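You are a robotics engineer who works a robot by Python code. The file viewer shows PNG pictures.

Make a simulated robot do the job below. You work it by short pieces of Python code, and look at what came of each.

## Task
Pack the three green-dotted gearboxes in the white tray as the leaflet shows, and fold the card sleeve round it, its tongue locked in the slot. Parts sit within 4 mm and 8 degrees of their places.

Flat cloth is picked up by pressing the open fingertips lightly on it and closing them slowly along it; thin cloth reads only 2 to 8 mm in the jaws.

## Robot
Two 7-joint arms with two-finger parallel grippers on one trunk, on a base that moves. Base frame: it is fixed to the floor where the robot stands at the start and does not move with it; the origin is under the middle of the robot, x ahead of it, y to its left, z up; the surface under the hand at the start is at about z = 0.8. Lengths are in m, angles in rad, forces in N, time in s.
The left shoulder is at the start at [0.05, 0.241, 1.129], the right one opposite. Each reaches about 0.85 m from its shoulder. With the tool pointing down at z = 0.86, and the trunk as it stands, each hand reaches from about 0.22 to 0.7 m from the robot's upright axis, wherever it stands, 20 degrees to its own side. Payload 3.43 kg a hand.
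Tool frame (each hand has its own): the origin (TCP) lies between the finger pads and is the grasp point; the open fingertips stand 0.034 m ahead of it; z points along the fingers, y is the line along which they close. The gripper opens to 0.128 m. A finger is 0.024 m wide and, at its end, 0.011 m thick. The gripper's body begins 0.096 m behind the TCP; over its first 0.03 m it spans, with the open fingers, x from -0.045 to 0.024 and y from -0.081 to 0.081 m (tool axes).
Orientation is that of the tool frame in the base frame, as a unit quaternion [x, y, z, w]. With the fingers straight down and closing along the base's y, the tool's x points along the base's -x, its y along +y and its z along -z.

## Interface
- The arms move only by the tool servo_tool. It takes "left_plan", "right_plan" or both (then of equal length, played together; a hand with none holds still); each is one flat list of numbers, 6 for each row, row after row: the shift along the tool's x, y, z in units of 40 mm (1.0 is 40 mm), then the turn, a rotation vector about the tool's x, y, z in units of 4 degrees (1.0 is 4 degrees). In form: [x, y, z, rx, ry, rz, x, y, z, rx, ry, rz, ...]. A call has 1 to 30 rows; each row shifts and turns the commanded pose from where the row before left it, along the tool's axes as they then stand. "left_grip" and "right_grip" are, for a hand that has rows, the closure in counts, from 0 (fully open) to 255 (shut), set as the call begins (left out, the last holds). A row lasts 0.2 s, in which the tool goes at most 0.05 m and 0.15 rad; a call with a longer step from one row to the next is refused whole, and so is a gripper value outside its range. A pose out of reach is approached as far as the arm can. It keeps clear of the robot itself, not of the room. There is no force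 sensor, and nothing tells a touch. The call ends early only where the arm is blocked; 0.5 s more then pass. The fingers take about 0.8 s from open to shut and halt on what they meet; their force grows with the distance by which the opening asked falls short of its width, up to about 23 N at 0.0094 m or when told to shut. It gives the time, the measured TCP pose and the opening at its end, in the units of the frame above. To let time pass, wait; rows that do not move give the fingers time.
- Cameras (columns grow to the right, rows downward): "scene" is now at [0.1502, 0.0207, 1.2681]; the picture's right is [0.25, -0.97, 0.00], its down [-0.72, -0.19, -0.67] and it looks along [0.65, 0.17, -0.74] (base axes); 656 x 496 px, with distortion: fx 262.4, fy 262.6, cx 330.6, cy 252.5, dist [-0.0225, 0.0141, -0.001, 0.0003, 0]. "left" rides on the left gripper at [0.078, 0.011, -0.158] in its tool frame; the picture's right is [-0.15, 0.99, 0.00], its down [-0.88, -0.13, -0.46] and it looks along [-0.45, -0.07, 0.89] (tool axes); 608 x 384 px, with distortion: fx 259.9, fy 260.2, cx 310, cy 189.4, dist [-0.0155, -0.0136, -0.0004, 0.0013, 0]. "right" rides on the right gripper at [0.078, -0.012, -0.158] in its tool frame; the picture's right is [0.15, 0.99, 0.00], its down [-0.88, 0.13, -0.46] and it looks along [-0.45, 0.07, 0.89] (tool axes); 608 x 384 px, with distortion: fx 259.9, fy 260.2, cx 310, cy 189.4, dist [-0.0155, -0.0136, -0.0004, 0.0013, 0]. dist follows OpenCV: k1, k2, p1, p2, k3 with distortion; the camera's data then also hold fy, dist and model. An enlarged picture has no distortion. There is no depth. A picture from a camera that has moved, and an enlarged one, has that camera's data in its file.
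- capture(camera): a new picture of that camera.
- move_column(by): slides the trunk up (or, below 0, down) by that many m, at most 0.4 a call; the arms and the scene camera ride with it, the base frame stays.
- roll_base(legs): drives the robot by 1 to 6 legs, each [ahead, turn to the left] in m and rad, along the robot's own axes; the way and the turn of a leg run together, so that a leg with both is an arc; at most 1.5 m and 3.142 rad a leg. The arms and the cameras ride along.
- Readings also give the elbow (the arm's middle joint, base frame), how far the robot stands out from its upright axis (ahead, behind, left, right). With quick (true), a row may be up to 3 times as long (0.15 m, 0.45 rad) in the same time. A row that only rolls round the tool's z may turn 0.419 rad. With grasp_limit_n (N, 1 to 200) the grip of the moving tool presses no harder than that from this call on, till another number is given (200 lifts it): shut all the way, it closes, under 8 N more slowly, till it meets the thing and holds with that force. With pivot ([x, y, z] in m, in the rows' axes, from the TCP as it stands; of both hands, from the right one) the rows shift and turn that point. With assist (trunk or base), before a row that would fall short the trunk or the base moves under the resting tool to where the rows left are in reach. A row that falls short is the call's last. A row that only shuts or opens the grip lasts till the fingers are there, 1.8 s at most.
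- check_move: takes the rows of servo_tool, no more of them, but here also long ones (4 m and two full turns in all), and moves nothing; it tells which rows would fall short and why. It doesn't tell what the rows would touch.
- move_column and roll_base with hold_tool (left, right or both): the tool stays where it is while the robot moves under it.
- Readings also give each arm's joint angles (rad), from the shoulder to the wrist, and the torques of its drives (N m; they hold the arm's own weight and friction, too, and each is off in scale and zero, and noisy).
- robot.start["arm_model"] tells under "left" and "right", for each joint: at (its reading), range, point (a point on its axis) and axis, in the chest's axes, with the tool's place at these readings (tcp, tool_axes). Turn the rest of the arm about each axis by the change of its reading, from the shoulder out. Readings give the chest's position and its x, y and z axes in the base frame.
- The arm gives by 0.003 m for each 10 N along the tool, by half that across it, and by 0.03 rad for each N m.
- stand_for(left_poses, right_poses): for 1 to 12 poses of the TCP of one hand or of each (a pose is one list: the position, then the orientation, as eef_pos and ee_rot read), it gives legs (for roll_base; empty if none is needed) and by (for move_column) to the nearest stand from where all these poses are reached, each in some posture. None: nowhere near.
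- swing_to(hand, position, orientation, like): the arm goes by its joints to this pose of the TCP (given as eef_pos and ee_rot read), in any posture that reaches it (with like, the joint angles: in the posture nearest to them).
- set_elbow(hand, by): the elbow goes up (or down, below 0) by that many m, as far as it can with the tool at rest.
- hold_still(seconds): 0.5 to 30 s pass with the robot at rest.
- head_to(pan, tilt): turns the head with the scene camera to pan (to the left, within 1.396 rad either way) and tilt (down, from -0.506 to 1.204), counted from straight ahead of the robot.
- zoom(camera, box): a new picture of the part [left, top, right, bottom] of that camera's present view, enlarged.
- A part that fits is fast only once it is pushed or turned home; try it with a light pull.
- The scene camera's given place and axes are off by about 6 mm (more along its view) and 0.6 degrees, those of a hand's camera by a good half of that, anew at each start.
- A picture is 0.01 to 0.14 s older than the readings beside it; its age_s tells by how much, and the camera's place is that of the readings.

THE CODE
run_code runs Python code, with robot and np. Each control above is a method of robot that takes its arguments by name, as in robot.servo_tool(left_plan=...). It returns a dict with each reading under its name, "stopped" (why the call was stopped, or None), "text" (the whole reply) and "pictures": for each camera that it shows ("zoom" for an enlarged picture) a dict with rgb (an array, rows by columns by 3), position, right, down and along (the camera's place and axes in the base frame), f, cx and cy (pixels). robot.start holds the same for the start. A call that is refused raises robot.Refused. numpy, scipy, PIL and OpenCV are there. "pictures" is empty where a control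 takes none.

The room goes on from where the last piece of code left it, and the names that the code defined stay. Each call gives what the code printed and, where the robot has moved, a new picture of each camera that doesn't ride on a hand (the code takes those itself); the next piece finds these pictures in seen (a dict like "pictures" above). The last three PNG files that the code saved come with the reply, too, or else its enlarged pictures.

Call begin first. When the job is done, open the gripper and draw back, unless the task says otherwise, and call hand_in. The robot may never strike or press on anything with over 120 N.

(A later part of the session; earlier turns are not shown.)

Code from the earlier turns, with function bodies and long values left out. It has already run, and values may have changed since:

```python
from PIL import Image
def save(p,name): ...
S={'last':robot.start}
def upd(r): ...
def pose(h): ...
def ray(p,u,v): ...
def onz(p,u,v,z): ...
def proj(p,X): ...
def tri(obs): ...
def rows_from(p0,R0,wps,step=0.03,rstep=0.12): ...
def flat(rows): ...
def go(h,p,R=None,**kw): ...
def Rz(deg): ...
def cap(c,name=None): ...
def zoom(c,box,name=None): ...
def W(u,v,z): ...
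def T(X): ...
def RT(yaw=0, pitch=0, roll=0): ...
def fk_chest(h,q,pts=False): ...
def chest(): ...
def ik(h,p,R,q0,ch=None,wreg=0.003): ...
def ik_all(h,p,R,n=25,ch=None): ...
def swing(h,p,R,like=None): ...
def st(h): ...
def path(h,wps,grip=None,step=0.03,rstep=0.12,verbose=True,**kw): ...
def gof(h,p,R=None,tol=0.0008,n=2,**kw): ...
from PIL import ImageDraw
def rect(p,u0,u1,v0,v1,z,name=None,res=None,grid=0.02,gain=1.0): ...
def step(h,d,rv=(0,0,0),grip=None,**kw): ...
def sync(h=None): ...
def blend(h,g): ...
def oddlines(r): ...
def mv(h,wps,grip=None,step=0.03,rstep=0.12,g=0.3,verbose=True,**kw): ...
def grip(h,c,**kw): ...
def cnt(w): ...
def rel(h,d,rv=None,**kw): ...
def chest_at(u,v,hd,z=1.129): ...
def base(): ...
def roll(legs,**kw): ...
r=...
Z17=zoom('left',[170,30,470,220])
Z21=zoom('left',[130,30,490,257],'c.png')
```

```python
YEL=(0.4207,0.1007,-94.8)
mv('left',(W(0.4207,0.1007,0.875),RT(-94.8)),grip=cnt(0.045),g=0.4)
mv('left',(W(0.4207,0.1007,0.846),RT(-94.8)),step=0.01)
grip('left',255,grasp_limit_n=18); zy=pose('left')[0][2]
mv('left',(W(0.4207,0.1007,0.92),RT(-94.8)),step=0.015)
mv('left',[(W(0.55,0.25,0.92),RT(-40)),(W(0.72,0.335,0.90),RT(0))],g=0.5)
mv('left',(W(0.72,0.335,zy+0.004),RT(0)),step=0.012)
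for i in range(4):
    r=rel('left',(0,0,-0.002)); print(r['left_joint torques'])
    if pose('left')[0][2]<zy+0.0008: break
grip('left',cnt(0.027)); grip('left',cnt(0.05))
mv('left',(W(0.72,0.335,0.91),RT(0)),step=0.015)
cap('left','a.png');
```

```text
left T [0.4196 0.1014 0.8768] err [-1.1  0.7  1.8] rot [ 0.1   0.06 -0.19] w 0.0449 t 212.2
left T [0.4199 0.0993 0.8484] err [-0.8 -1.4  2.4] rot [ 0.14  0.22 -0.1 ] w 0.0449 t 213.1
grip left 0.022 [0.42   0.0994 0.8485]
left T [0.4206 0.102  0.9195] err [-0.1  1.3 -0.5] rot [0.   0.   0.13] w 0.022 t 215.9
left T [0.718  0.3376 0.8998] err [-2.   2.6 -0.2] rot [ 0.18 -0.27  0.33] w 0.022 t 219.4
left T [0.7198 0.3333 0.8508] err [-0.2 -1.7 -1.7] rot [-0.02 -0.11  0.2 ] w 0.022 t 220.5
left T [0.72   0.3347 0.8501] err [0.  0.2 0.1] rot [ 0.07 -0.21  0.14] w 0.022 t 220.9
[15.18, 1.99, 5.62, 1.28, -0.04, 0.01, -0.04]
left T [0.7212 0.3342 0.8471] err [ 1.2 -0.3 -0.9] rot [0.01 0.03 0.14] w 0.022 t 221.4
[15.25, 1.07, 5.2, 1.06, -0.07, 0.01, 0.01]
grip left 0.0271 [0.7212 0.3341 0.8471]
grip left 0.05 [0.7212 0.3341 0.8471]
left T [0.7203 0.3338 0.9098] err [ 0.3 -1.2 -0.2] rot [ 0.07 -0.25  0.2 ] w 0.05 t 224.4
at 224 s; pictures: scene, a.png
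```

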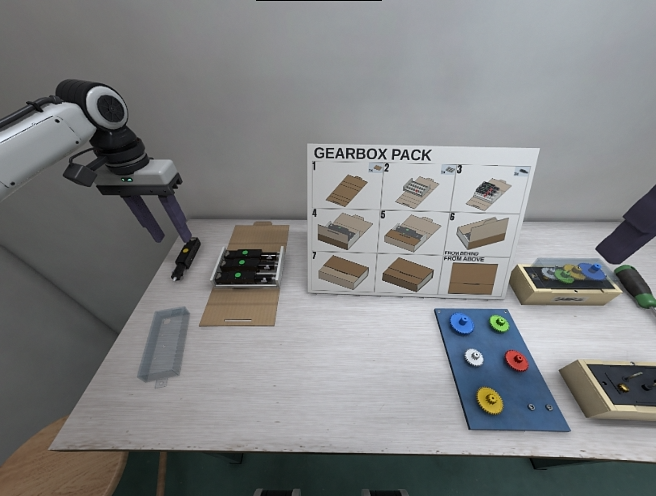

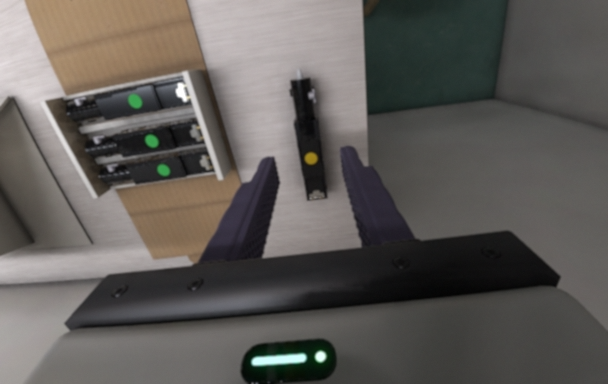

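```python
s4=seen['scene']
lid=[T(onz(s4,u,v,z))[:2] for u,v,z in [(156,310,.822),(189,307,.822),(181,373,.803),(140,381,.803),(189,316,.803),(172,368,.822),(163,388,.803)]]
mat=[T(onz(s4,u,v,.804))[:2] for u,v in [(435,309),(470,430)]]
lf=[T(onz(s4,u,v,.804))[:2] for u,v in [(307,294),(502,299)]]
print(np.array(lid),np.array(mat),np.array(lf), T(onz(s4,200,326,.803)),T(onz(s4,275,326,.803)))
obs=np.array(lid+[lid[4]+(lid[2]-lid[4])*k for k in np.linspace(0,1,10)]+[mat[0]+(mat[1]-mat[0])*k for k in np.linspace(0,1,10)]+[lf[0]+(lf[1]-lf[0])*k for k in np.linspace(0,1,20)]+[np.array([0.63+k,0.036]) for k in np.linspace(0,0.25,10)]+[np.array([0.65+k,0.32]) for k in np.linspace(0,0.14,6)])
def clear(u,v,a):
    c,s_=np.cos(np.radians(a)),np.sin(np.radians(a))
    d=obs-[u,v]; S_=d[:,0]*c+d[:,1]*s_; Tt=-d[:,0]*s_+d[:,1]*c
    def box(s0,s1,t): return np.hypot(np.maximum(0,np.maximum(s0-S_,S_-s1)),np.maximum(0,np.abs(Tt)-t)).min()
    cs=[(u+a_*c-b*s_) for a_ in (-0.139,0.165) for b in (-.075,.075)]
    return min(box(-0.139,0.165,0.075),box(0,0.181,0.026)),min(cs)
WP=[(0.6873,0.1746,0.5),(0.62,0.168,0.5),(0.54,0.150,3),(0.495,0.115,18),(0.465,0.05,40),(0.45,0.01,70),(0.44,0.0,89.3),(0.405,0.0,89.3)]
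for a,b in zip(WP[:-1],WP[1:]):
    print(b,np.array([clear(*(np.array(a)+(np.array(b)-a)*k)) for k in np.linspace(0,1,8)]).min(0))
```

```text
[[0.5711 0.3348]
 [0.5788 0.2707]
 [0.4565 0.2458]
 [0.4426 0.3111]
 [0.5694 0.2746]
 [0.458  0.254 ]
 [0.4318 0.2665]] [[ 0.5888 -0.2338]
 [ 0.3753 -0.23  ]] [[ 0.6254  0.0358]
 [ 0.6139 -0.3856]] [0.5472 0.244  0.803 ] [0.5487 0.0943 0.803 ]
(0.62, 0.168, 0.5) [0.0104 0.4804]
(0.54, 0.15, 3) [0.0104 0.3973]
(0.495, 0.115, 18) [0.025  0.3396]
(0.465, 0.05, 40) [0.0363 0.3103]
(0.45, 0.01, 70) [0.039  0.3103]
(0.44, 0.0, 89.3) [0.0576 0.332 ]
(0.405, 0.0, 89.3) [0.065  0.3283]
at 224 s; pictures: none, as the robot has not moved
```

```python
WP=[(0.6873,0.1746,0.5),(0.65,0.155,0.5),(0.56,0.138,3),(0.50,0.11,18),(0.468,0.05,40),(0.452,0.01,70),(0.44,0.0,89.3),(0.405,0.0,89.3)]
for a,b in zip(WP[:-1],WP[1:]):
    print(b,np.array([clear(*(np.array(a)+(np.array(b)-a)*k)) for k in np.linspace(0,1,8)]).min(0))
mv('left',(W(0.6873,0.1746,0.91),RT(-89.5)),grip=0,g=0.5)
mv('left',(W(0.6873,0.1746,0.845),RT(-89.5)),step=0.015,g=0.3); print(S['last']['left_joint torques'])
mv('left',(W(0.6873,0.1746,0.8295),RT(-89.5)),step=0.004,g=0); print(S['last']['left_joint torques'])
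Za=zoom('left',[100,20,520,285],'a.png')
mv('left',(W(0.65,0.155,0.8295),RT(-89.5)),step=0.005,g=0); print(S['last']['left_joint torques'])
Zb=zoom('left',[100,20,520,285],'b.png')
```

```text
(0.65, 0.155, 0.5) [0.0201 0.5104]
(0.56, 0.138, 3) [0.03   0.4173]
(0.5, 0.11, 18) [0.0289 0.3446]
(0.468, 0.05, 40) [0.0321 0.3133]
(0.452, 0.01, 70) [0.0371 0.3133]
(0.44, 0.0, 89.3) [0.0576 0.334 ]
(0.405, 0.0, 89.3) [0.065  0.3283]
left T [0.688  0.1727 0.9089] err [ 0.7 -1.9 -1.1] rot [-0.16  0.03 -0.22] w 0.128 t 227.8
left T [0.6871 0.177  0.8446] err [-0.2  2.4 -0.4] rot [-0.35 -0.1  -0.06] w 0.128 t 229.2
[15.01, 1.28, 5.65, 1.69, -0.1, 0.04, 0.04]
left T [0.6878 0.1748 0.8364] err [0.5 0.2 6.9] rot [-0.28 -0.19 -0.06] w 0.1276 t 230.2
[8.14, 0.03, 2.49, 0.86, 0.08, 0.45, 0.0]
left T [0.6513 0.1575 0.837 ] err [1.3 2.5 7.5] rot [-0.09 -0.06  0.1 ] w 0.1273 t 232.3
[7.13, -1.51, 2.13, 2.02, 1.11, 0.23, 0.23]
at 232 s; pictures: scene, a.png, b.png
```

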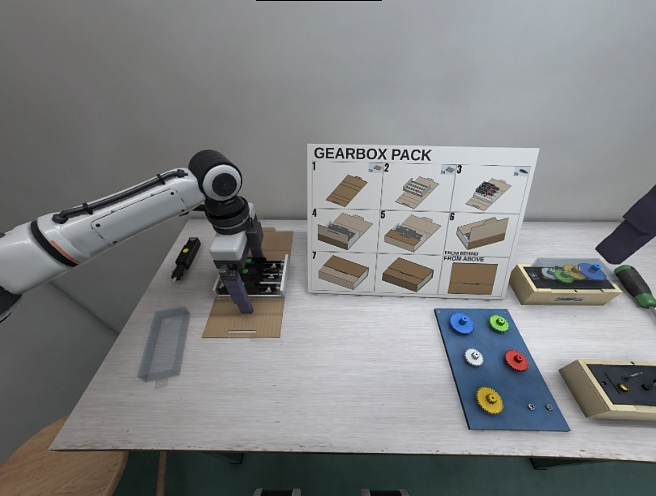

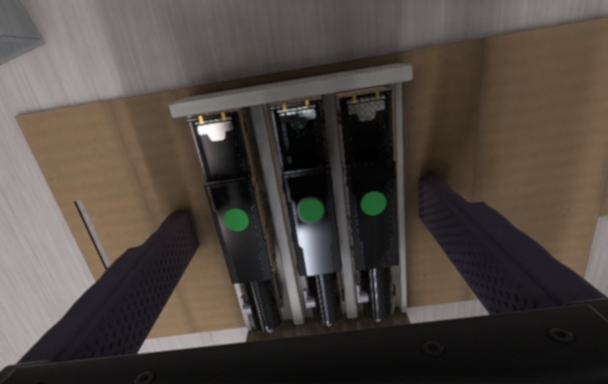

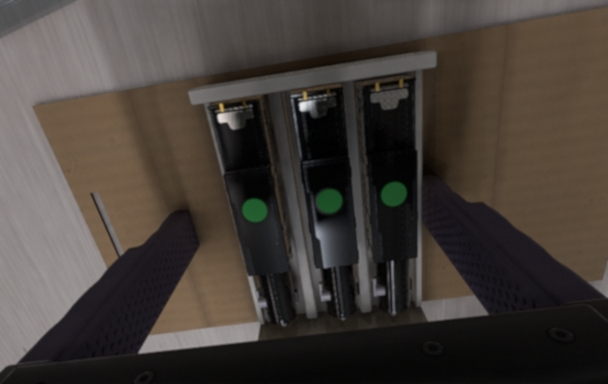

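```python
mv('left',(W(0.652,0.157,0.845),RT(-89.5)),step=0.004,g=0)
mv('left',(W(0.652,0.157,0.90),RT(-89.5)),step=0.015)
Z13=zoom('left',[130,25,490,252])
rect(Z13,0.50,0.78,0.06,0.26,0.802,'a.png',grid=0.01,gain=1.3)
def cardW(u,v,a,s,t,z):
    c,s_=np.cos(np.radians(a)),np.sin(np.radians(a)); return W(u+s*c-t*s_,v+s*s_+t*c,z)
mv('left',(cardW(0.66,0.162,0.5,-0.095,0,0.89),RT(0.5)),grip=cnt(0.08),g=0.4)
mv('left',(cardW(0.66,0.162,0.5,-0.095,0,0.842),RT(0.5)),step=0.015,g=0.3)
mv('left',(cardW(0.66,0.162,0.5,-0.095,0,0.8305),RT(0.5)),step=0.004,g=0); print(S['last']['left_joint torques'])
Za=zoom('left',[100,20,520,285],'b.png')
mv('left',(cardW(0.58,0.142,2,-0.095,0,0.8305),RT(2)),step=0.02,g=0); print(S['last']['left_joint torques'])
Zb=zoom('left',[100,20,520,285],'c.png')
```

```text
left T [0.65   0.158  0.8457] err [-2.   1.   0.7] rot [-0.32  0.06  0.2 ] w 0.1279 t 233.5
left T [0.6501 0.1565 0.9   ] err [-1.9 -0.5  0. ] rot [-0.32  0.06  0.2 ] w 0.1279 t 234.7
left T [0.5619 0.1611 0.8921] err [-3.1 -0.   2.1] rot [-0.02 -0.11 -0.06] w 0.0799 t 237.9
left T [0.5646 0.1627 0.8429] err [-0.4  1.6  0.9] rot [-0.11  0.02 -0.41] w 0.0799 t 239.2
left T [0.5654 0.1613 0.8376] err [0.4 0.1 7.1] rot [-0.02 -0.11 -0.06] w 0.0799 t 240.1
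[8.25, 0.73, 3.4, 0.23, -0.38, 0.42, 0.12]
left T [0.4873 0.1383 0.8363] err [ 2.2 -0.3  5.8] rot [ 0.12 -0.6  -0.03] w 0.0795 t 241.4
[3.16, 1.35, 0.12, 1.84, 1.78, 0.2, -0.02]
at 241 s; pictures: scene, a.png, b.png, c.png
```

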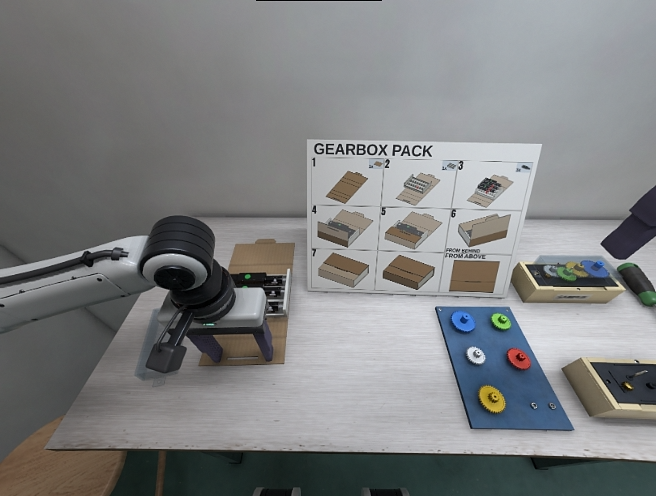

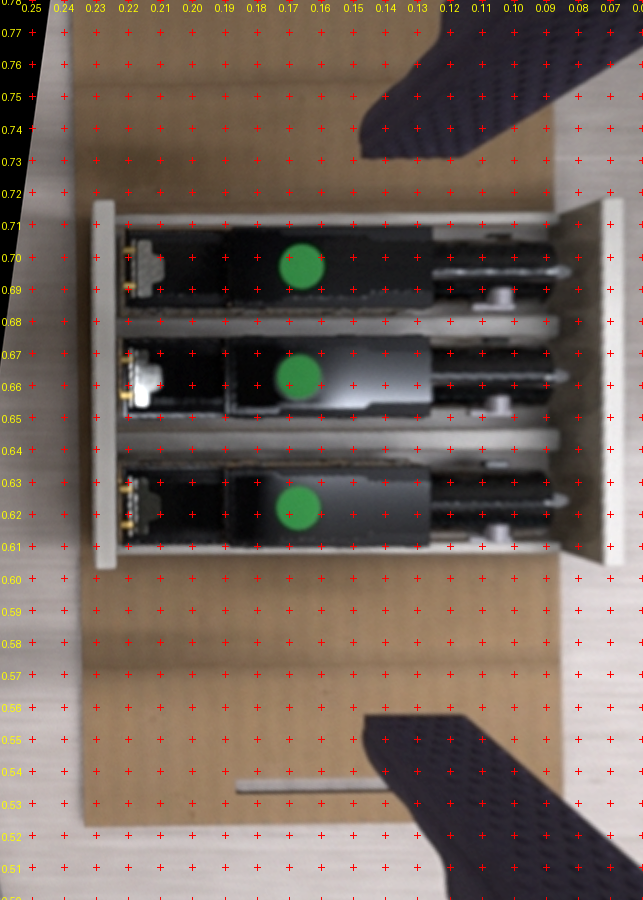

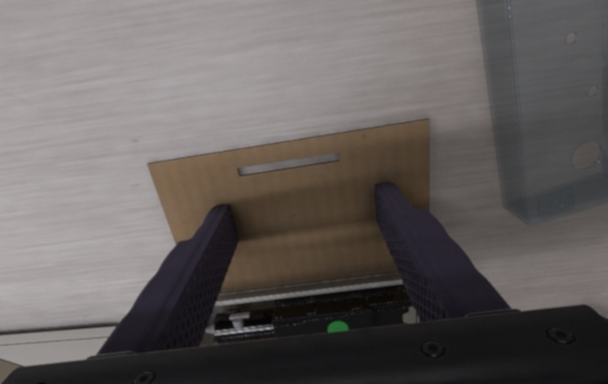

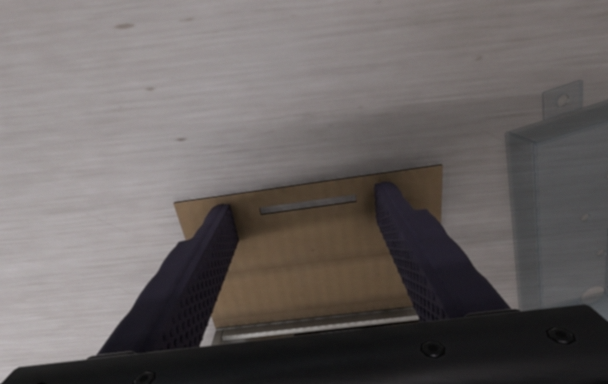

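```python
rel('left',(0.002,0,0.012),step=0.004)
mv('left',(W(0.50,0.27,0.96),RT(0)),grip=cnt(0.05))
from scipy.optimize import minimize
from scipy import ndimage as ndi
def findcard(guess,name=None):
    p=cap('scene')
    res=0.001
    img,us,vs=rect(p,0.28,0.86,-0.25,0.33,0.803,res=res,grid=0)
    f=img.astype(float); r,g,b=f[...,0],f[...,1],f[...,2]
    br=((r>1.3*b)&(r>1.1*g)&(r<1.55*g)&(g>1.15*b)&(r>55)).astype(float)
    V,U=np.meshgrid(vs,us)
    br[(U>0.62)&(V<0.037)]=0; br[(V<-0.21)]=0
    br=ndi.binary_opening(br,iterations=3)
    Ub,Vb=U[br][::3],V[br][::3]
    def cost(x):
        c,s_=np.cos(np.radians(x[2])),np.sin(np.radians(x[2]))
        S_=(Ub-x[0])*c+(Vb-x[1])*s_; Tt=-(Ub-x[0])*s_+(Vb-x[1])*c
        def box(s0,s1,t): return np.hypot(np.maximum(0,np.maximum(s0-S_,S_-s1)),np.maximum(0,np.abs(Tt)-t))
        d=np.minimum(box(-0.135,0.161,0.071),box(0,0.177,0.022))
        return np.minimum(d,0.02).sum()
    x=minimize(lambda y:cost(y*[1,1,200]),np.array(guess)/[1,1,200],method='Nelder-Mead',options=dict(xatol=1e-4,fatol=1e-4,initial_simplex=np.array(guess)/[1,1,200]+np.vstack([np.zeros(3),np.eye(3)*0.02]))).x*[1,1,200]
    if name:
        im=Image.fromarray(img); d=ImageDraw.Draw(im)
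        pts=[T(cardW(*x,s_,t,0)) for s_,t in [(-0.139,-.075),(0.165,-.075),(0.165,.075),(-0.139,.075),(-0.139,-.075)]]
        d.line([((0.33-q[1])/res,(0.86-q[0])/res) for q in pts],fill=(255,0,0)); im.save(name)
    print('card',x); return x
cp=findcard((0.61,0.15,1),'a.png')
```

```text
left T [0.4879 0.139  0.8426] err [0.8 0.3 0.1] rot [-0.07  0.25 -0.16] w 0.08 t 242.5
left T [0.5006 0.2689 0.9613] err [ 0.6 -1.1  1.3] rot [ 0.02  0.11 -0.14] w 0.05 t 244.1
card [0.6083 0.1474 2.2852]
at 244 s; pictures: scene, a.png
```

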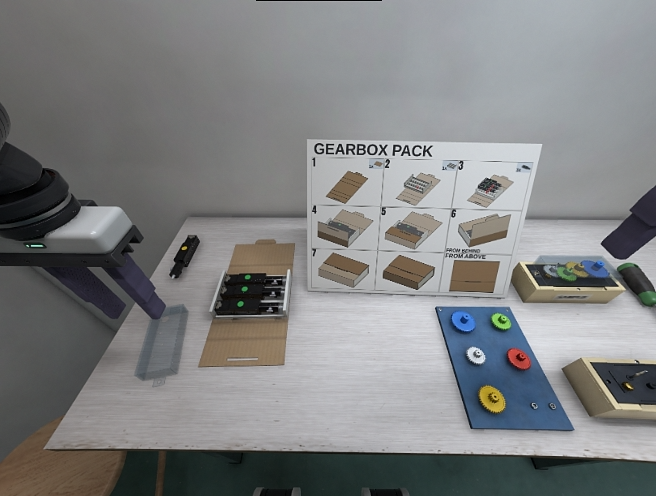

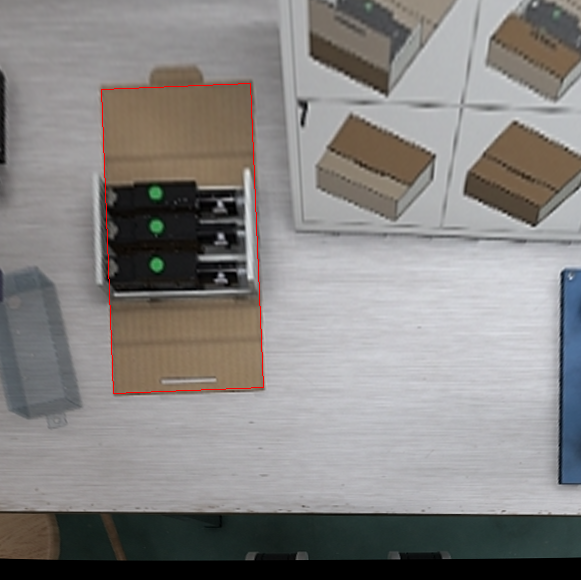

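```python
roll([[-0.10,0]])
def stroke(cp,tg,s=-0.078,t=0.0,w=0.05,gain=1.3,depth=0.008,yo=0,park=True,step=0.012):
    cp=np.array(cp); tg=cp+gain*(np.array(tg)-cp)
    mv('left',(cardW(*cp,s,t,0.895),RT(cp[2]+yo)),grip=cnt(w),g=0.5,verbose=False)
    mv('left',(cardW(*cp,s,t,0.842),RT(cp[2]+yo)),step=0.015,g=0.2,verbose=False)
    z=0.8365-depth
    mv('left',(cardW(*cp,s,t,z),RT(cp[2]+yo)),step=0.005,g=0,verbose=False); print(S['last']['left_joint torques'])
    wps=[(cardW(*(cp+k*(tg-cp)),s,t,z),RT((cp+k*(tg-cp))[2]+yo)) for k in np.linspace(0,1,4)[1:]]
    mv('left',wps,step=step,rstep=0.08,g=0); print(S['last']['left_joint torques'])
    cap('left','b.png')
    rel('left',(0,0,0.014),step=0.005,verbose=False); rel('left',(0,0,0.06),verbose=False,g=0.4)
    if park: mv('left',(W(0.47,0.30,0.96),RT(10)),verbose=False)
    return findcard(cp+0.55*(tg-cp),'a.png')
cp=stroke(cp,(0.545,0.125,9))
```

```text
base [ 0.034 -0.019  0.404] []
[7.63, 0.51, 2.2, -0.42, -0.59, 0.53, -0.06]
left T [0.4555 0.1045 0.8351] err [6.  1.1 6.6] rot [ 0.03 -0.81  0.05] w 0.05 t 251.7
[3.94, -0.65, 0.62, 2.56, 1.93, 0.38, 0.06]
card [ 0.5339  0.1231 10.6163]
at 256 s; pictures: scene, b.png, a.png
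```

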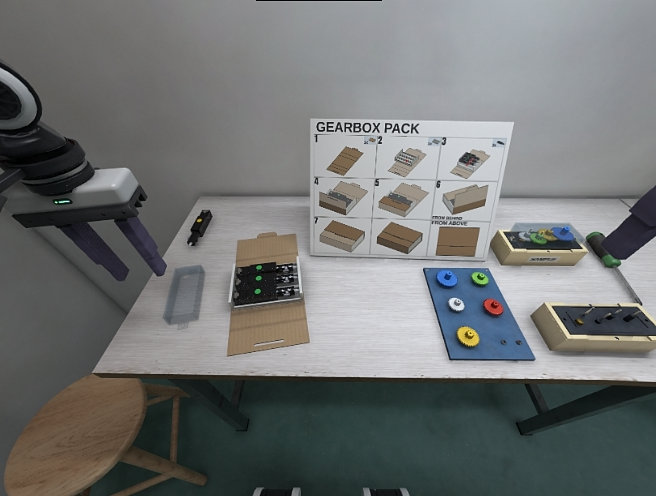

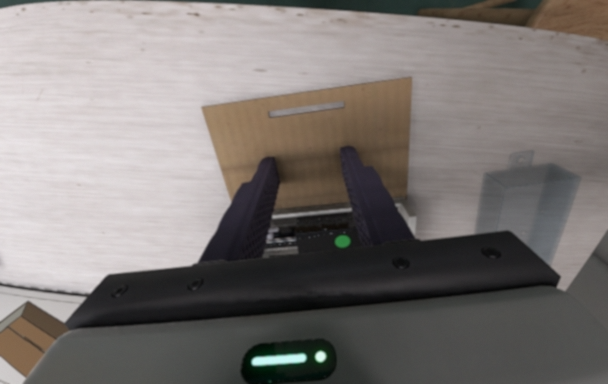

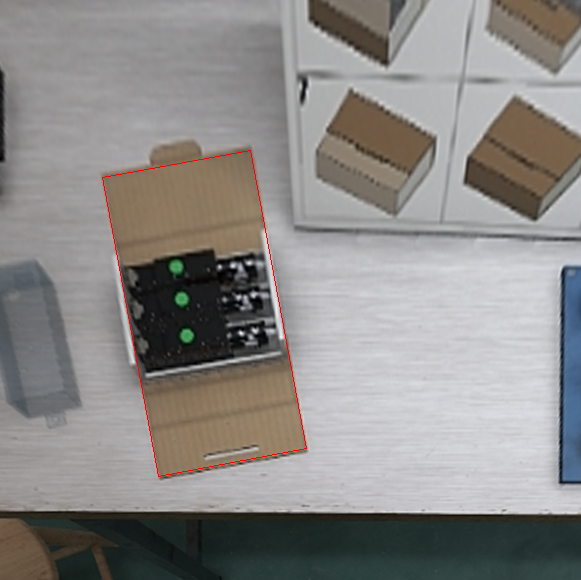

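```python
for a,b in [(cp,(0.49,0.075,34)),((0.49,0.075,34),(0.455,0.015,66))]:
    print(b,np.array([clear(*(np.array(a)+(np.array(b)-a)*k)) for k in np.linspace(0,1,8)]).min(0))
cp=stroke(cp,(0.49,0.075,34),gain=1.05,depth=0.009,s=-0.08)
if np.hypot(cp[0]-0.49,cp[1]-0.075)<0.02 and abs(cp[2]-34)<8:
    cp=stroke(cp,(0.455,0.015,66),gain=1.05,depth=0.009,s=-0.08)
```

```text
(0.49, 0.075, 34) [0.0262 0.3328]
(0.455, 0.015, 66) [0.0332 0.3256]
[4.96, -0.15, 1.01, -0.3, -0.13, 0.56, 0.02]
left T [0.4262 0.0289 0.8362] err [3.8 2.4 8.7] rot [ 0.16 -0.44  0.07] w 0.0487 t 262.4
[4.99, -1.91, 2.0, 1.03, 0.76, 1.87, 0.22]
card [ 0.4949  0.0765 28.3848]
[6.98, -0.21, 1.88, -0.06, -0.7, 0.65, 0.08]
left T [ 0.4259 -0.0586  0.8371] err [3.  3.6 9.6] rot [ 0.24 -0.27 -0.44] w 0.0494 t 274.5
[7.97, -1.75, 3.12, 0.74, 0.09, 1.14, 0.24]
card [ 0.4687  0.0183 52.8372]
at 279 s; pictures: scene, b.png, a.png
```

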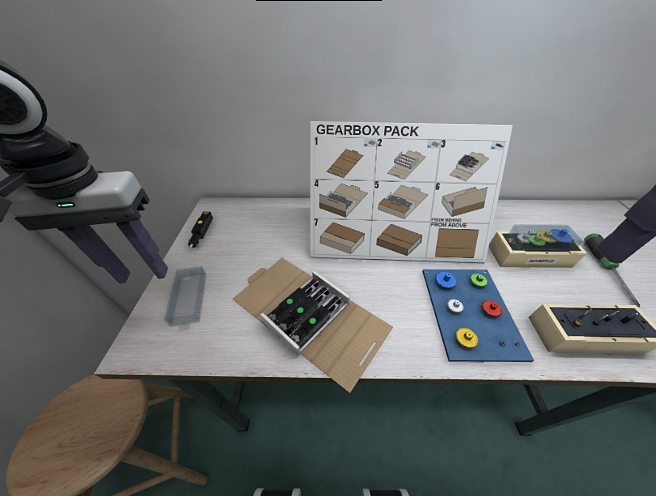

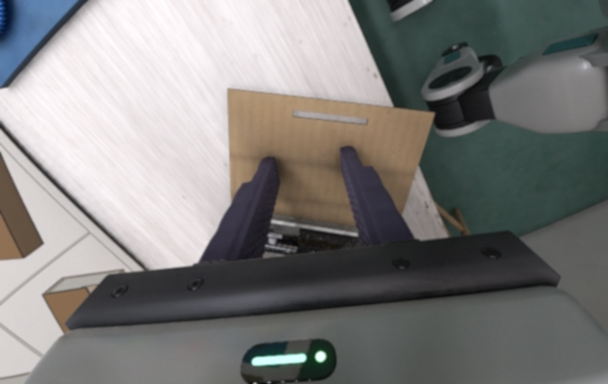

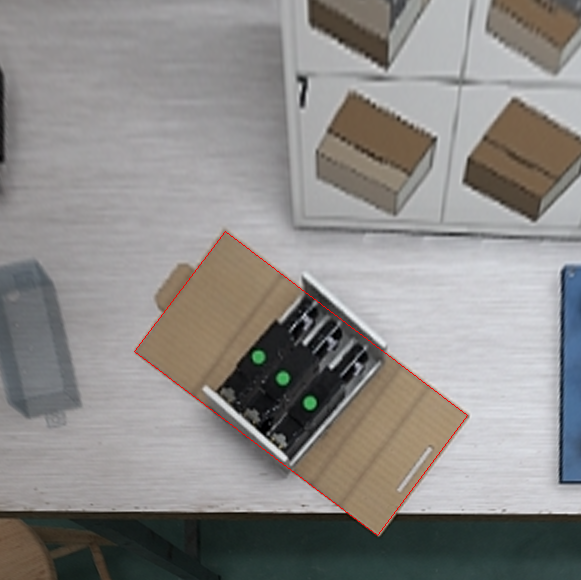

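```python
cp=stroke(cp,(0.418,0.0,88),gain=1.0,depth=0.009,s=0.105,w=0.06)
```

```text
[6.81, -0.56, 1.6, -0.06, -0.06, 0.69, -0.01]
left T [0.4266 0.1053 0.8365] err [4.9 0.3 9. ] rot [ 0.06 -0.51 -0.04] w 0.0586 t 286.1
[3.21, -0.54, 0.03, 2.28, 1.62, 0.32, 0.12]
card [ 0.4122 -0.0026 75.0305]
at 291 s; pictures: scene, b.png, a.png
```

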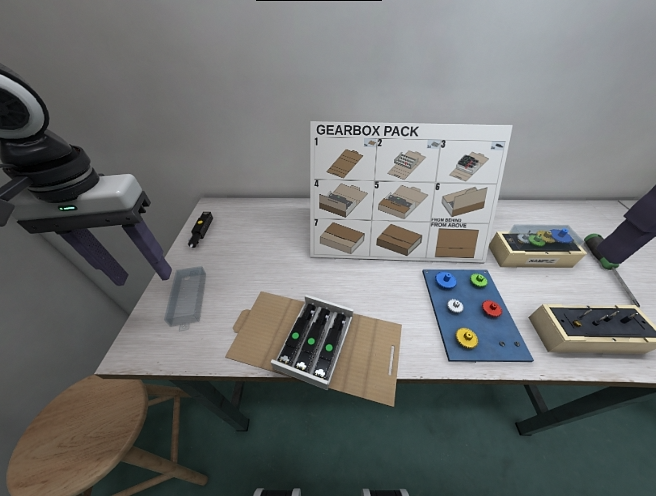

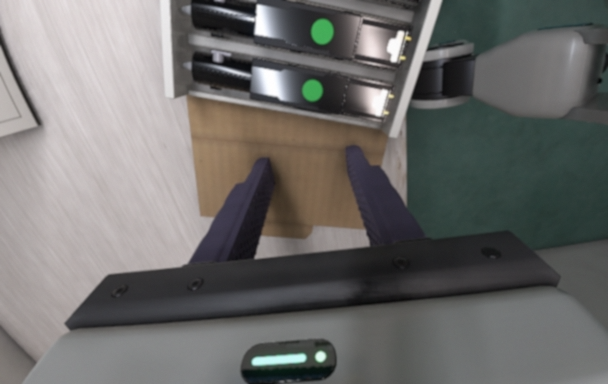

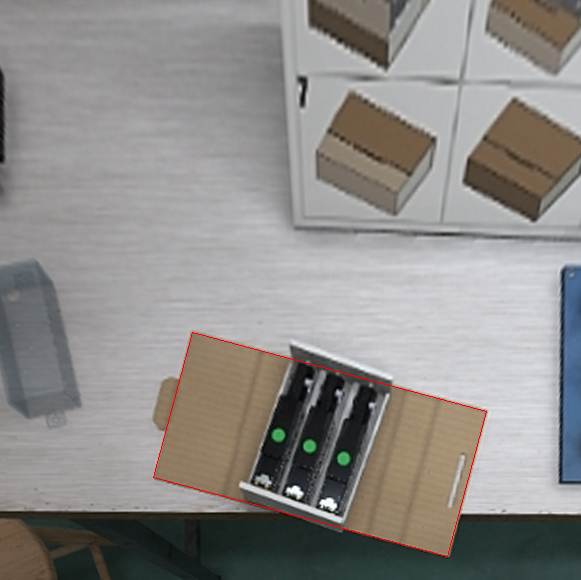

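```python
mv('left',(W(0.425,0.0,0.92),RT(-15)),grip=0,g=0.5); st('left')
Z22=zoom('left',[120,10,500,250],'b.png')
rect(Z22,0.29,0.54,-0.16,0.16,0.802,'a.png',grid=0.01,gain=1.2)
```

```text
left T [0.4278 0.0007 0.9193] err [ 2.8  0.7 -0.7] rot [-0.14  0.29  0.17] w 0.1281 t 294.3
left T [0.4278 0.0007 0.9193] w 0.1281 q [1.496, 0.297, -1.422, 1.796, 1.532, -1.709, 1.227] tq [12.7, 0.32, 6.45, 0.41, 0.0, 0.06, -0.03]
at 294 s; pictures: scene, b.png, a.png
```

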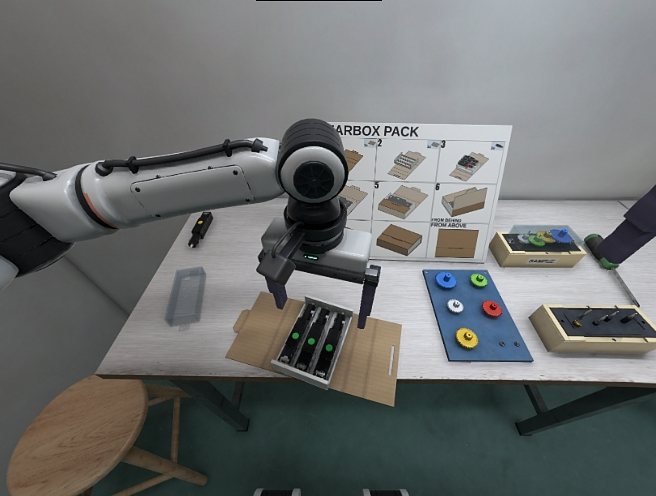

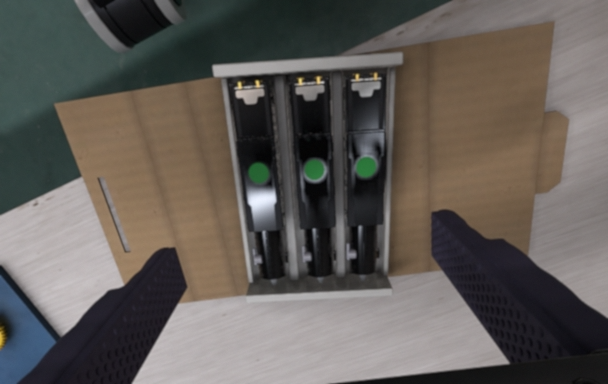

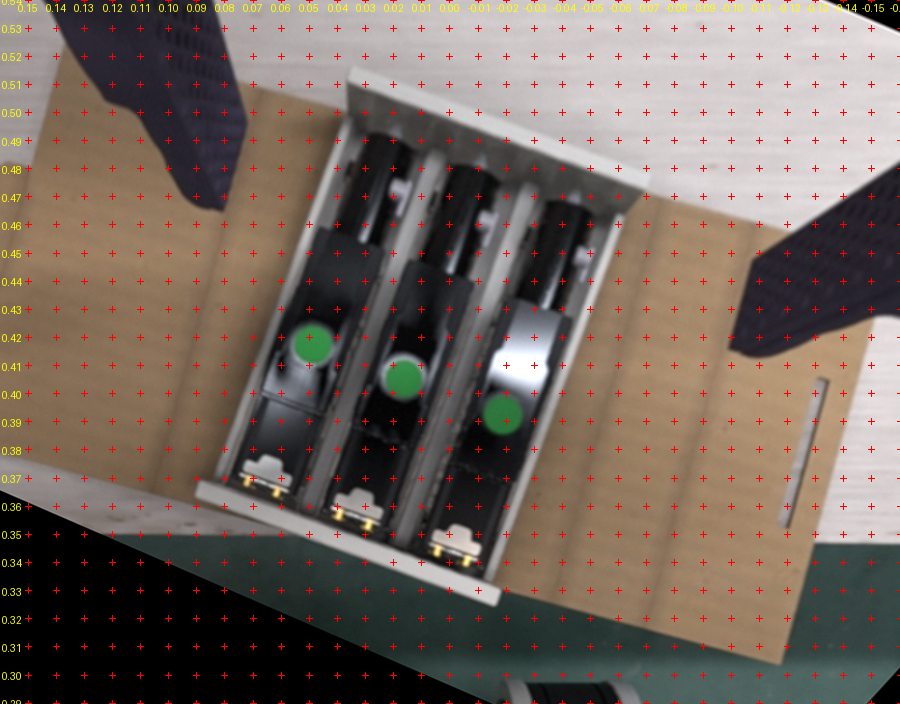

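```python
mv('left',(W(0.43,-0.08,0.92),RT(40)))
cp=stroke(cp,(0.412,0.0,89.3),gain=1.2,depth=0.009,s=-0.09,t=-0.02,w=0.05)
```

```text
left T [ 0.4283 -0.08    0.9189] err [-1.7  0.  -1.1] rot [ 0.28 -0.3   0.27] w 0.1281 t 296.2
[5.34, -1.65, 0.94, -0.04, -0.15, 0.75, -0.01]
left T [ 0.4315 -0.0921  0.8368] err [-3.9 -3.4  9.3] rot [-0.64  0.11 -0.98] w 0.0499 t 301.9
[9.11, 2.81, 1.2, -2.17, -1.81, -0.35, 0.25]
card [ 0.4134  0.0004 87.5169]
at 307 s; pictures: scene, b.png, a.png
```

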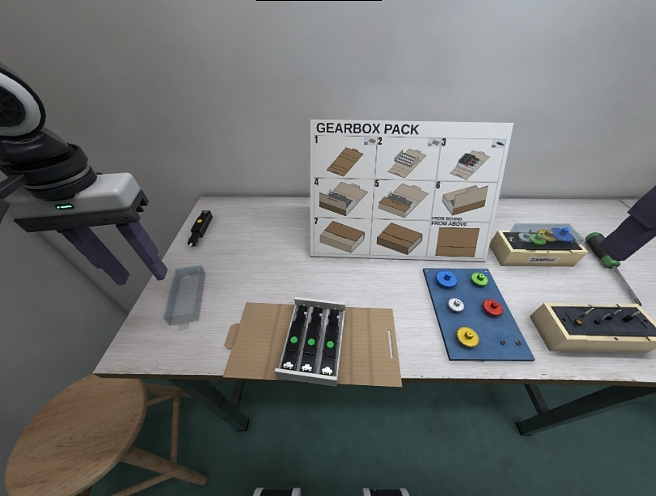

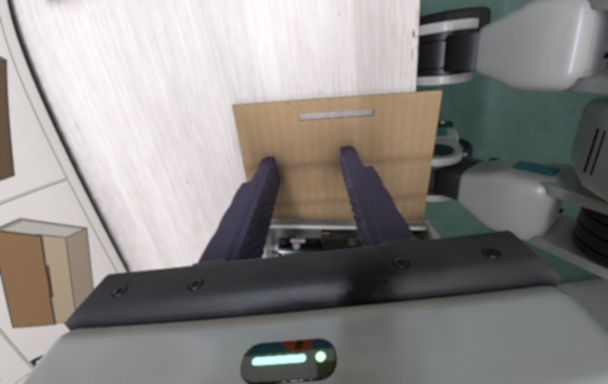

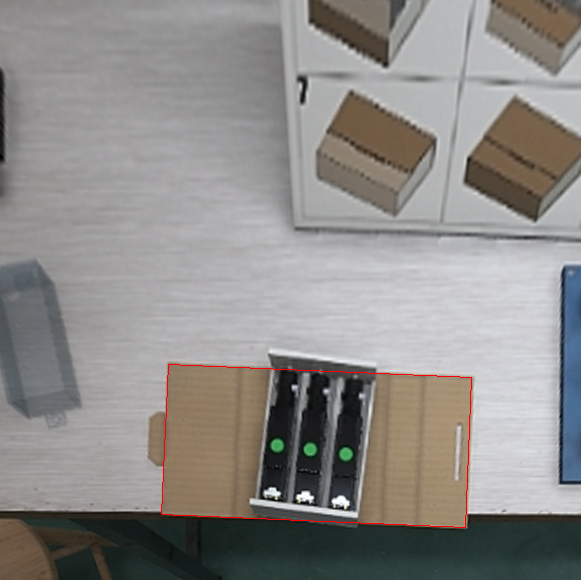

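```python
cp=stroke(cp,(0.400,0.0,88.5),gain=1.2,depth=0.009,s=0.085,t=-0.012,w=0.05,step=0.006)
mv('left',(W(0.415,0.0,0.92),RT(-1)),grip=0,g=0.5); st('left')
Z22=zoom('left',[120,10,500,250],'b.png')
rect(Z22,0.30,0.52,-0.16,0.20,0.802,'c.png',grid=0.01,gain=1.2)
```

```text
[6.1, -0.18, 1.48, -0.74, -0.51, 0.73, 0.04]
left T [0.4171 0.0852 0.8361] err [5.9 0.5 8.6] rot [ 0.06 -0.51 -0.  ] w 0.0486 t 313.7
[2.99, 0.4, -0.89, 2.28, 1.67, -0.06, 0.04]
card [ 0.4042 -0.0009 88.7654]
left T [ 0.416  -0.0016  0.9178] err [ 1.  -1.6 -2.2] rot [ 0.11 -0.02  0.03] w 0.1282 t 321.7
left T [ 0.416  -0.0016  0.9178] w 0.1282 q [1.503, 0.288, -1.415, 1.834, 1.545, -1.719, 1.517] tq [12.29, 0.39, 6.23, 0.26, -0.04, 0.04, -0.02]
at 322 s; pictures: scene, a.png, b.png, c.png
```

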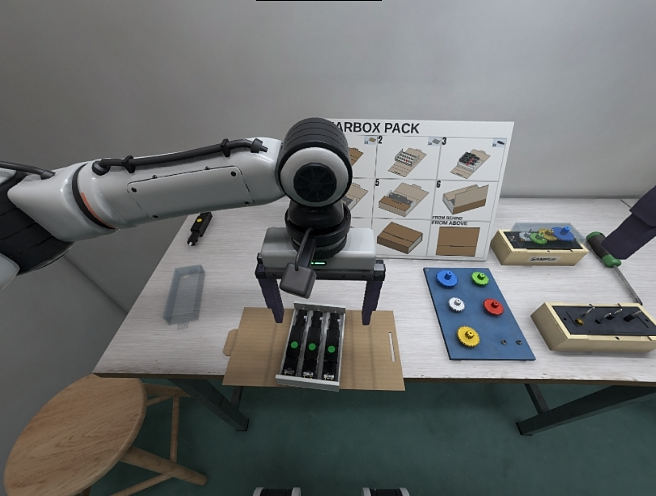

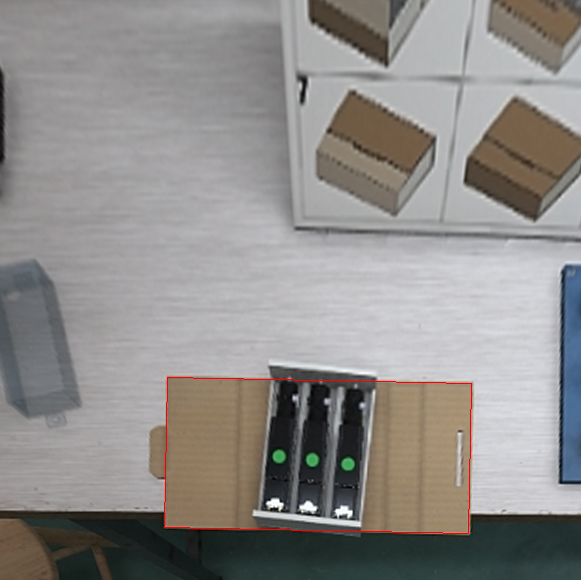

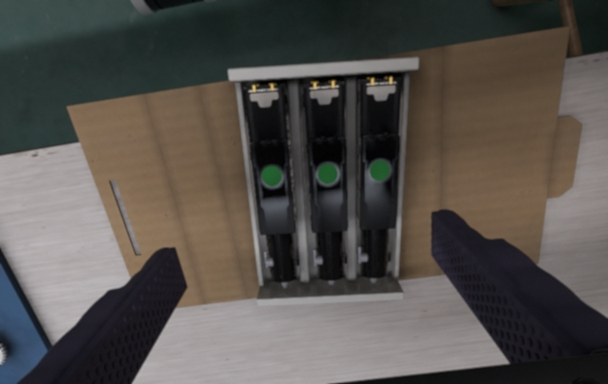

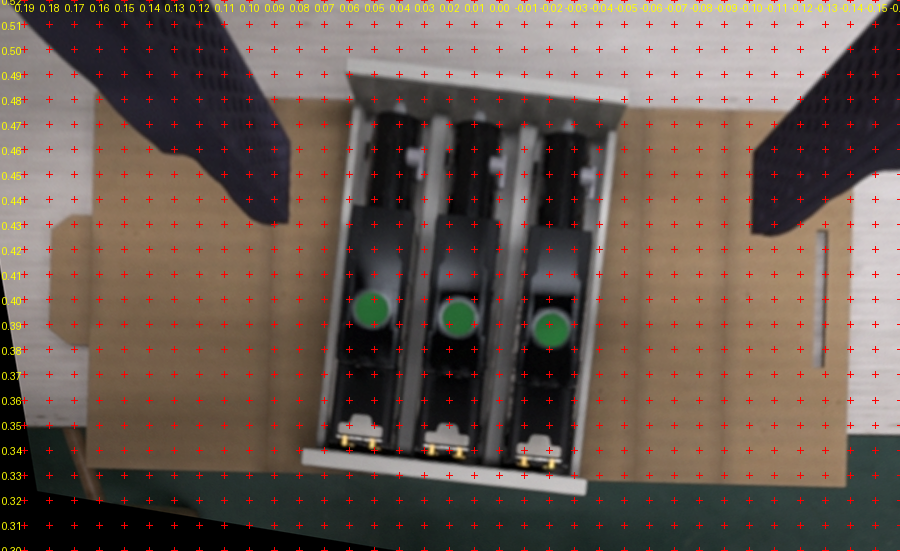

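```python
mv('left',(W(0.401,0.0128,0.865),RT(-6.2)),g=0.4)
mv('left',(W(0.401,0.0128,0.8385),RT(-6.2)),step=0.008,g=0.2); print(S['last']['left_joint torques'])
grip('left',255,grasp_limit_n=20)
mv('left',(W(0.401,0.0128,0.846),RT(-6.2)),step=0.003,g=0.2); print(S['last']['left_joint torques'])
mv('left',(W(0.4045,-0.001,0.846),RT(-1.4)),step=0.004,rstep=0.03,g=0.2)
Z22=zoom('left',[110,25,510,278],'b.png')
rect(Z22,0.31,0.50,-0.15,0.15,0.802,'c.png',grid=0.01,gain=1.2)
Z14=zoom('scene',[250,290,390,396],'a.png')
```

```text
left T [0.4011 0.0119 0.8656] err [ 0.1 -0.9  0.6] rot [0.03 0.11 0.01] w 0.1282 t 323.0
left T [0.4011 0.0127 0.84  ] err [ 0.1 -0.1  1.5] rot [0.03 0.11 0.01] w 0.1282 t 324.1
[11.58, -0.41, 5.77, 0.75, -0.15, 0.05, 0.02]
grip left 0.1012 [0.4008 0.0126 0.8398]
left T [0.4006 0.0125 0.847 ] err [-0.4 -0.3  1. ] rot [ 0.03 -0.36  0.01] w 0.1016 t 326.5
[12.86, -0.34, 6.54, 0.87, 0.05, -0.07, 0.01]
left T [0.4046 0.0011 0.8468] err [0.1 2.1 0.8] rot [-0.18 -0.31 -0.13] w 0.1016 t 327.8
at 328 s; pictures: scene, b.png, c.png, a.png
```

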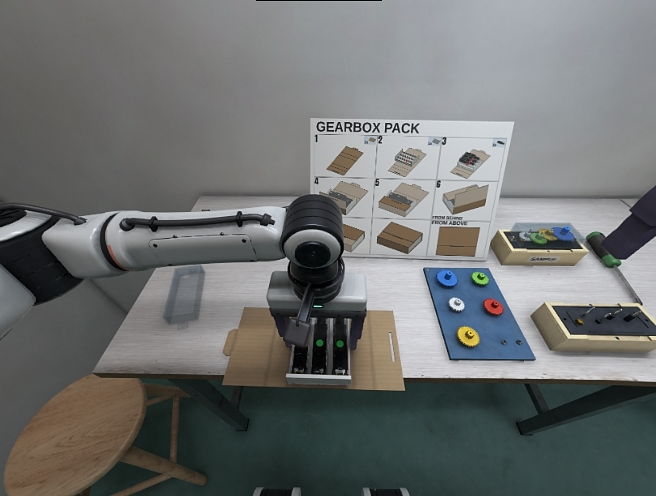

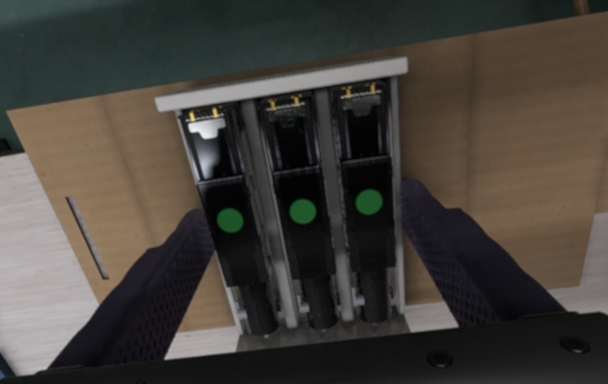

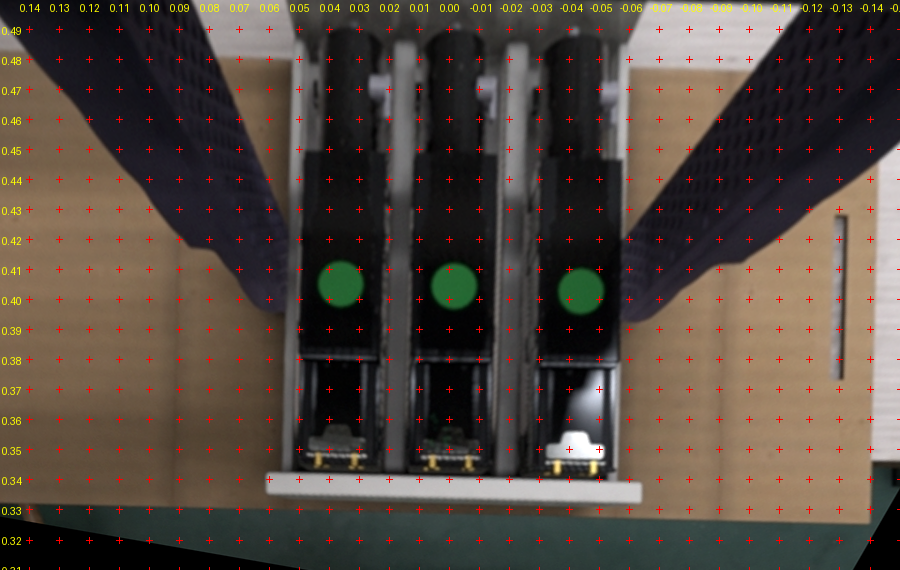

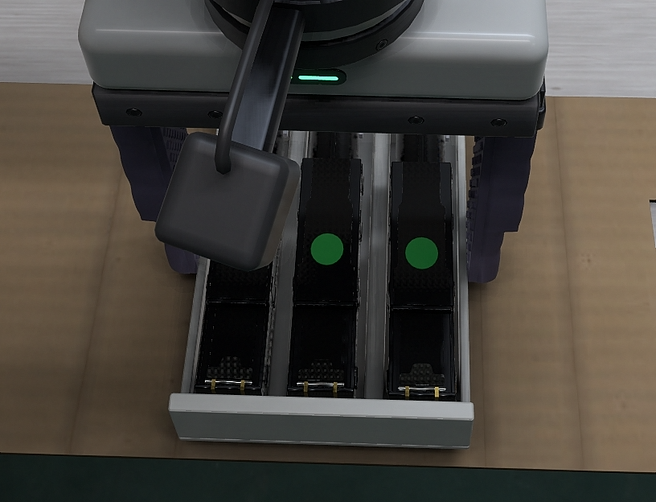

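```python
rel('left',(-0.0013,-0.0015,-0.002),step=0.002)
for i in range(4):
    r=rel('left',(0,0,-0.002),step=0.002); print(r['left_joint torques'])
    if pose('left')[0][2]<0.8403: break
for w in [0.1045,0.108,0.115]:
    grip('left',cnt(w))
Z22=zoom('left',[110,25,510,278])
rect(Z22,0.31,0.50,-0.15,0.15,0.802,'c.png',grid=0.01,gain=1.2)
```

```text
left T [ 0.4025 -0.0007  0.8466] err [-0.7  1.4  2.4] rot [-0.15 -0.25 -0.13] w 0.1016 t 328.7
left T [ 0.4036 -0.0009  0.8435] err [0.4 1.2 1.3] rot [-0.15 -0.25 -0.11] w 0.1016 t 329.3
[12.46, -0.6, 6.37, 0.82, -0.1, 0.03, -0.02]
left T [ 0.4034 -0.0017  0.8418] err [0.1 0.3 1.6] rot [-0.15 -0.25 -0.11] w 0.1016 t 329.8
[12.65, -0.66, 6.45, 1.02, -0.08, 0.05, 0.04]
left T [ 0.4029 -0.0008  0.8393] err [-0.3  1.3  1.1] rot [-0.03 -0.27 -0.11] w 0.1016 t 330.3
[12.96, -0.81, 5.97, 1.24, -0.01, -0.11, 0.07]
grip left 0.1074 [ 0.4024 -0.001   0.8389]
grip left 0.1074 [ 0.4024 -0.001   0.8389]
grip left 0.1146 [ 0.4023 -0.0011  0.8389]
at 333 s; pictures: scene, c.png
```

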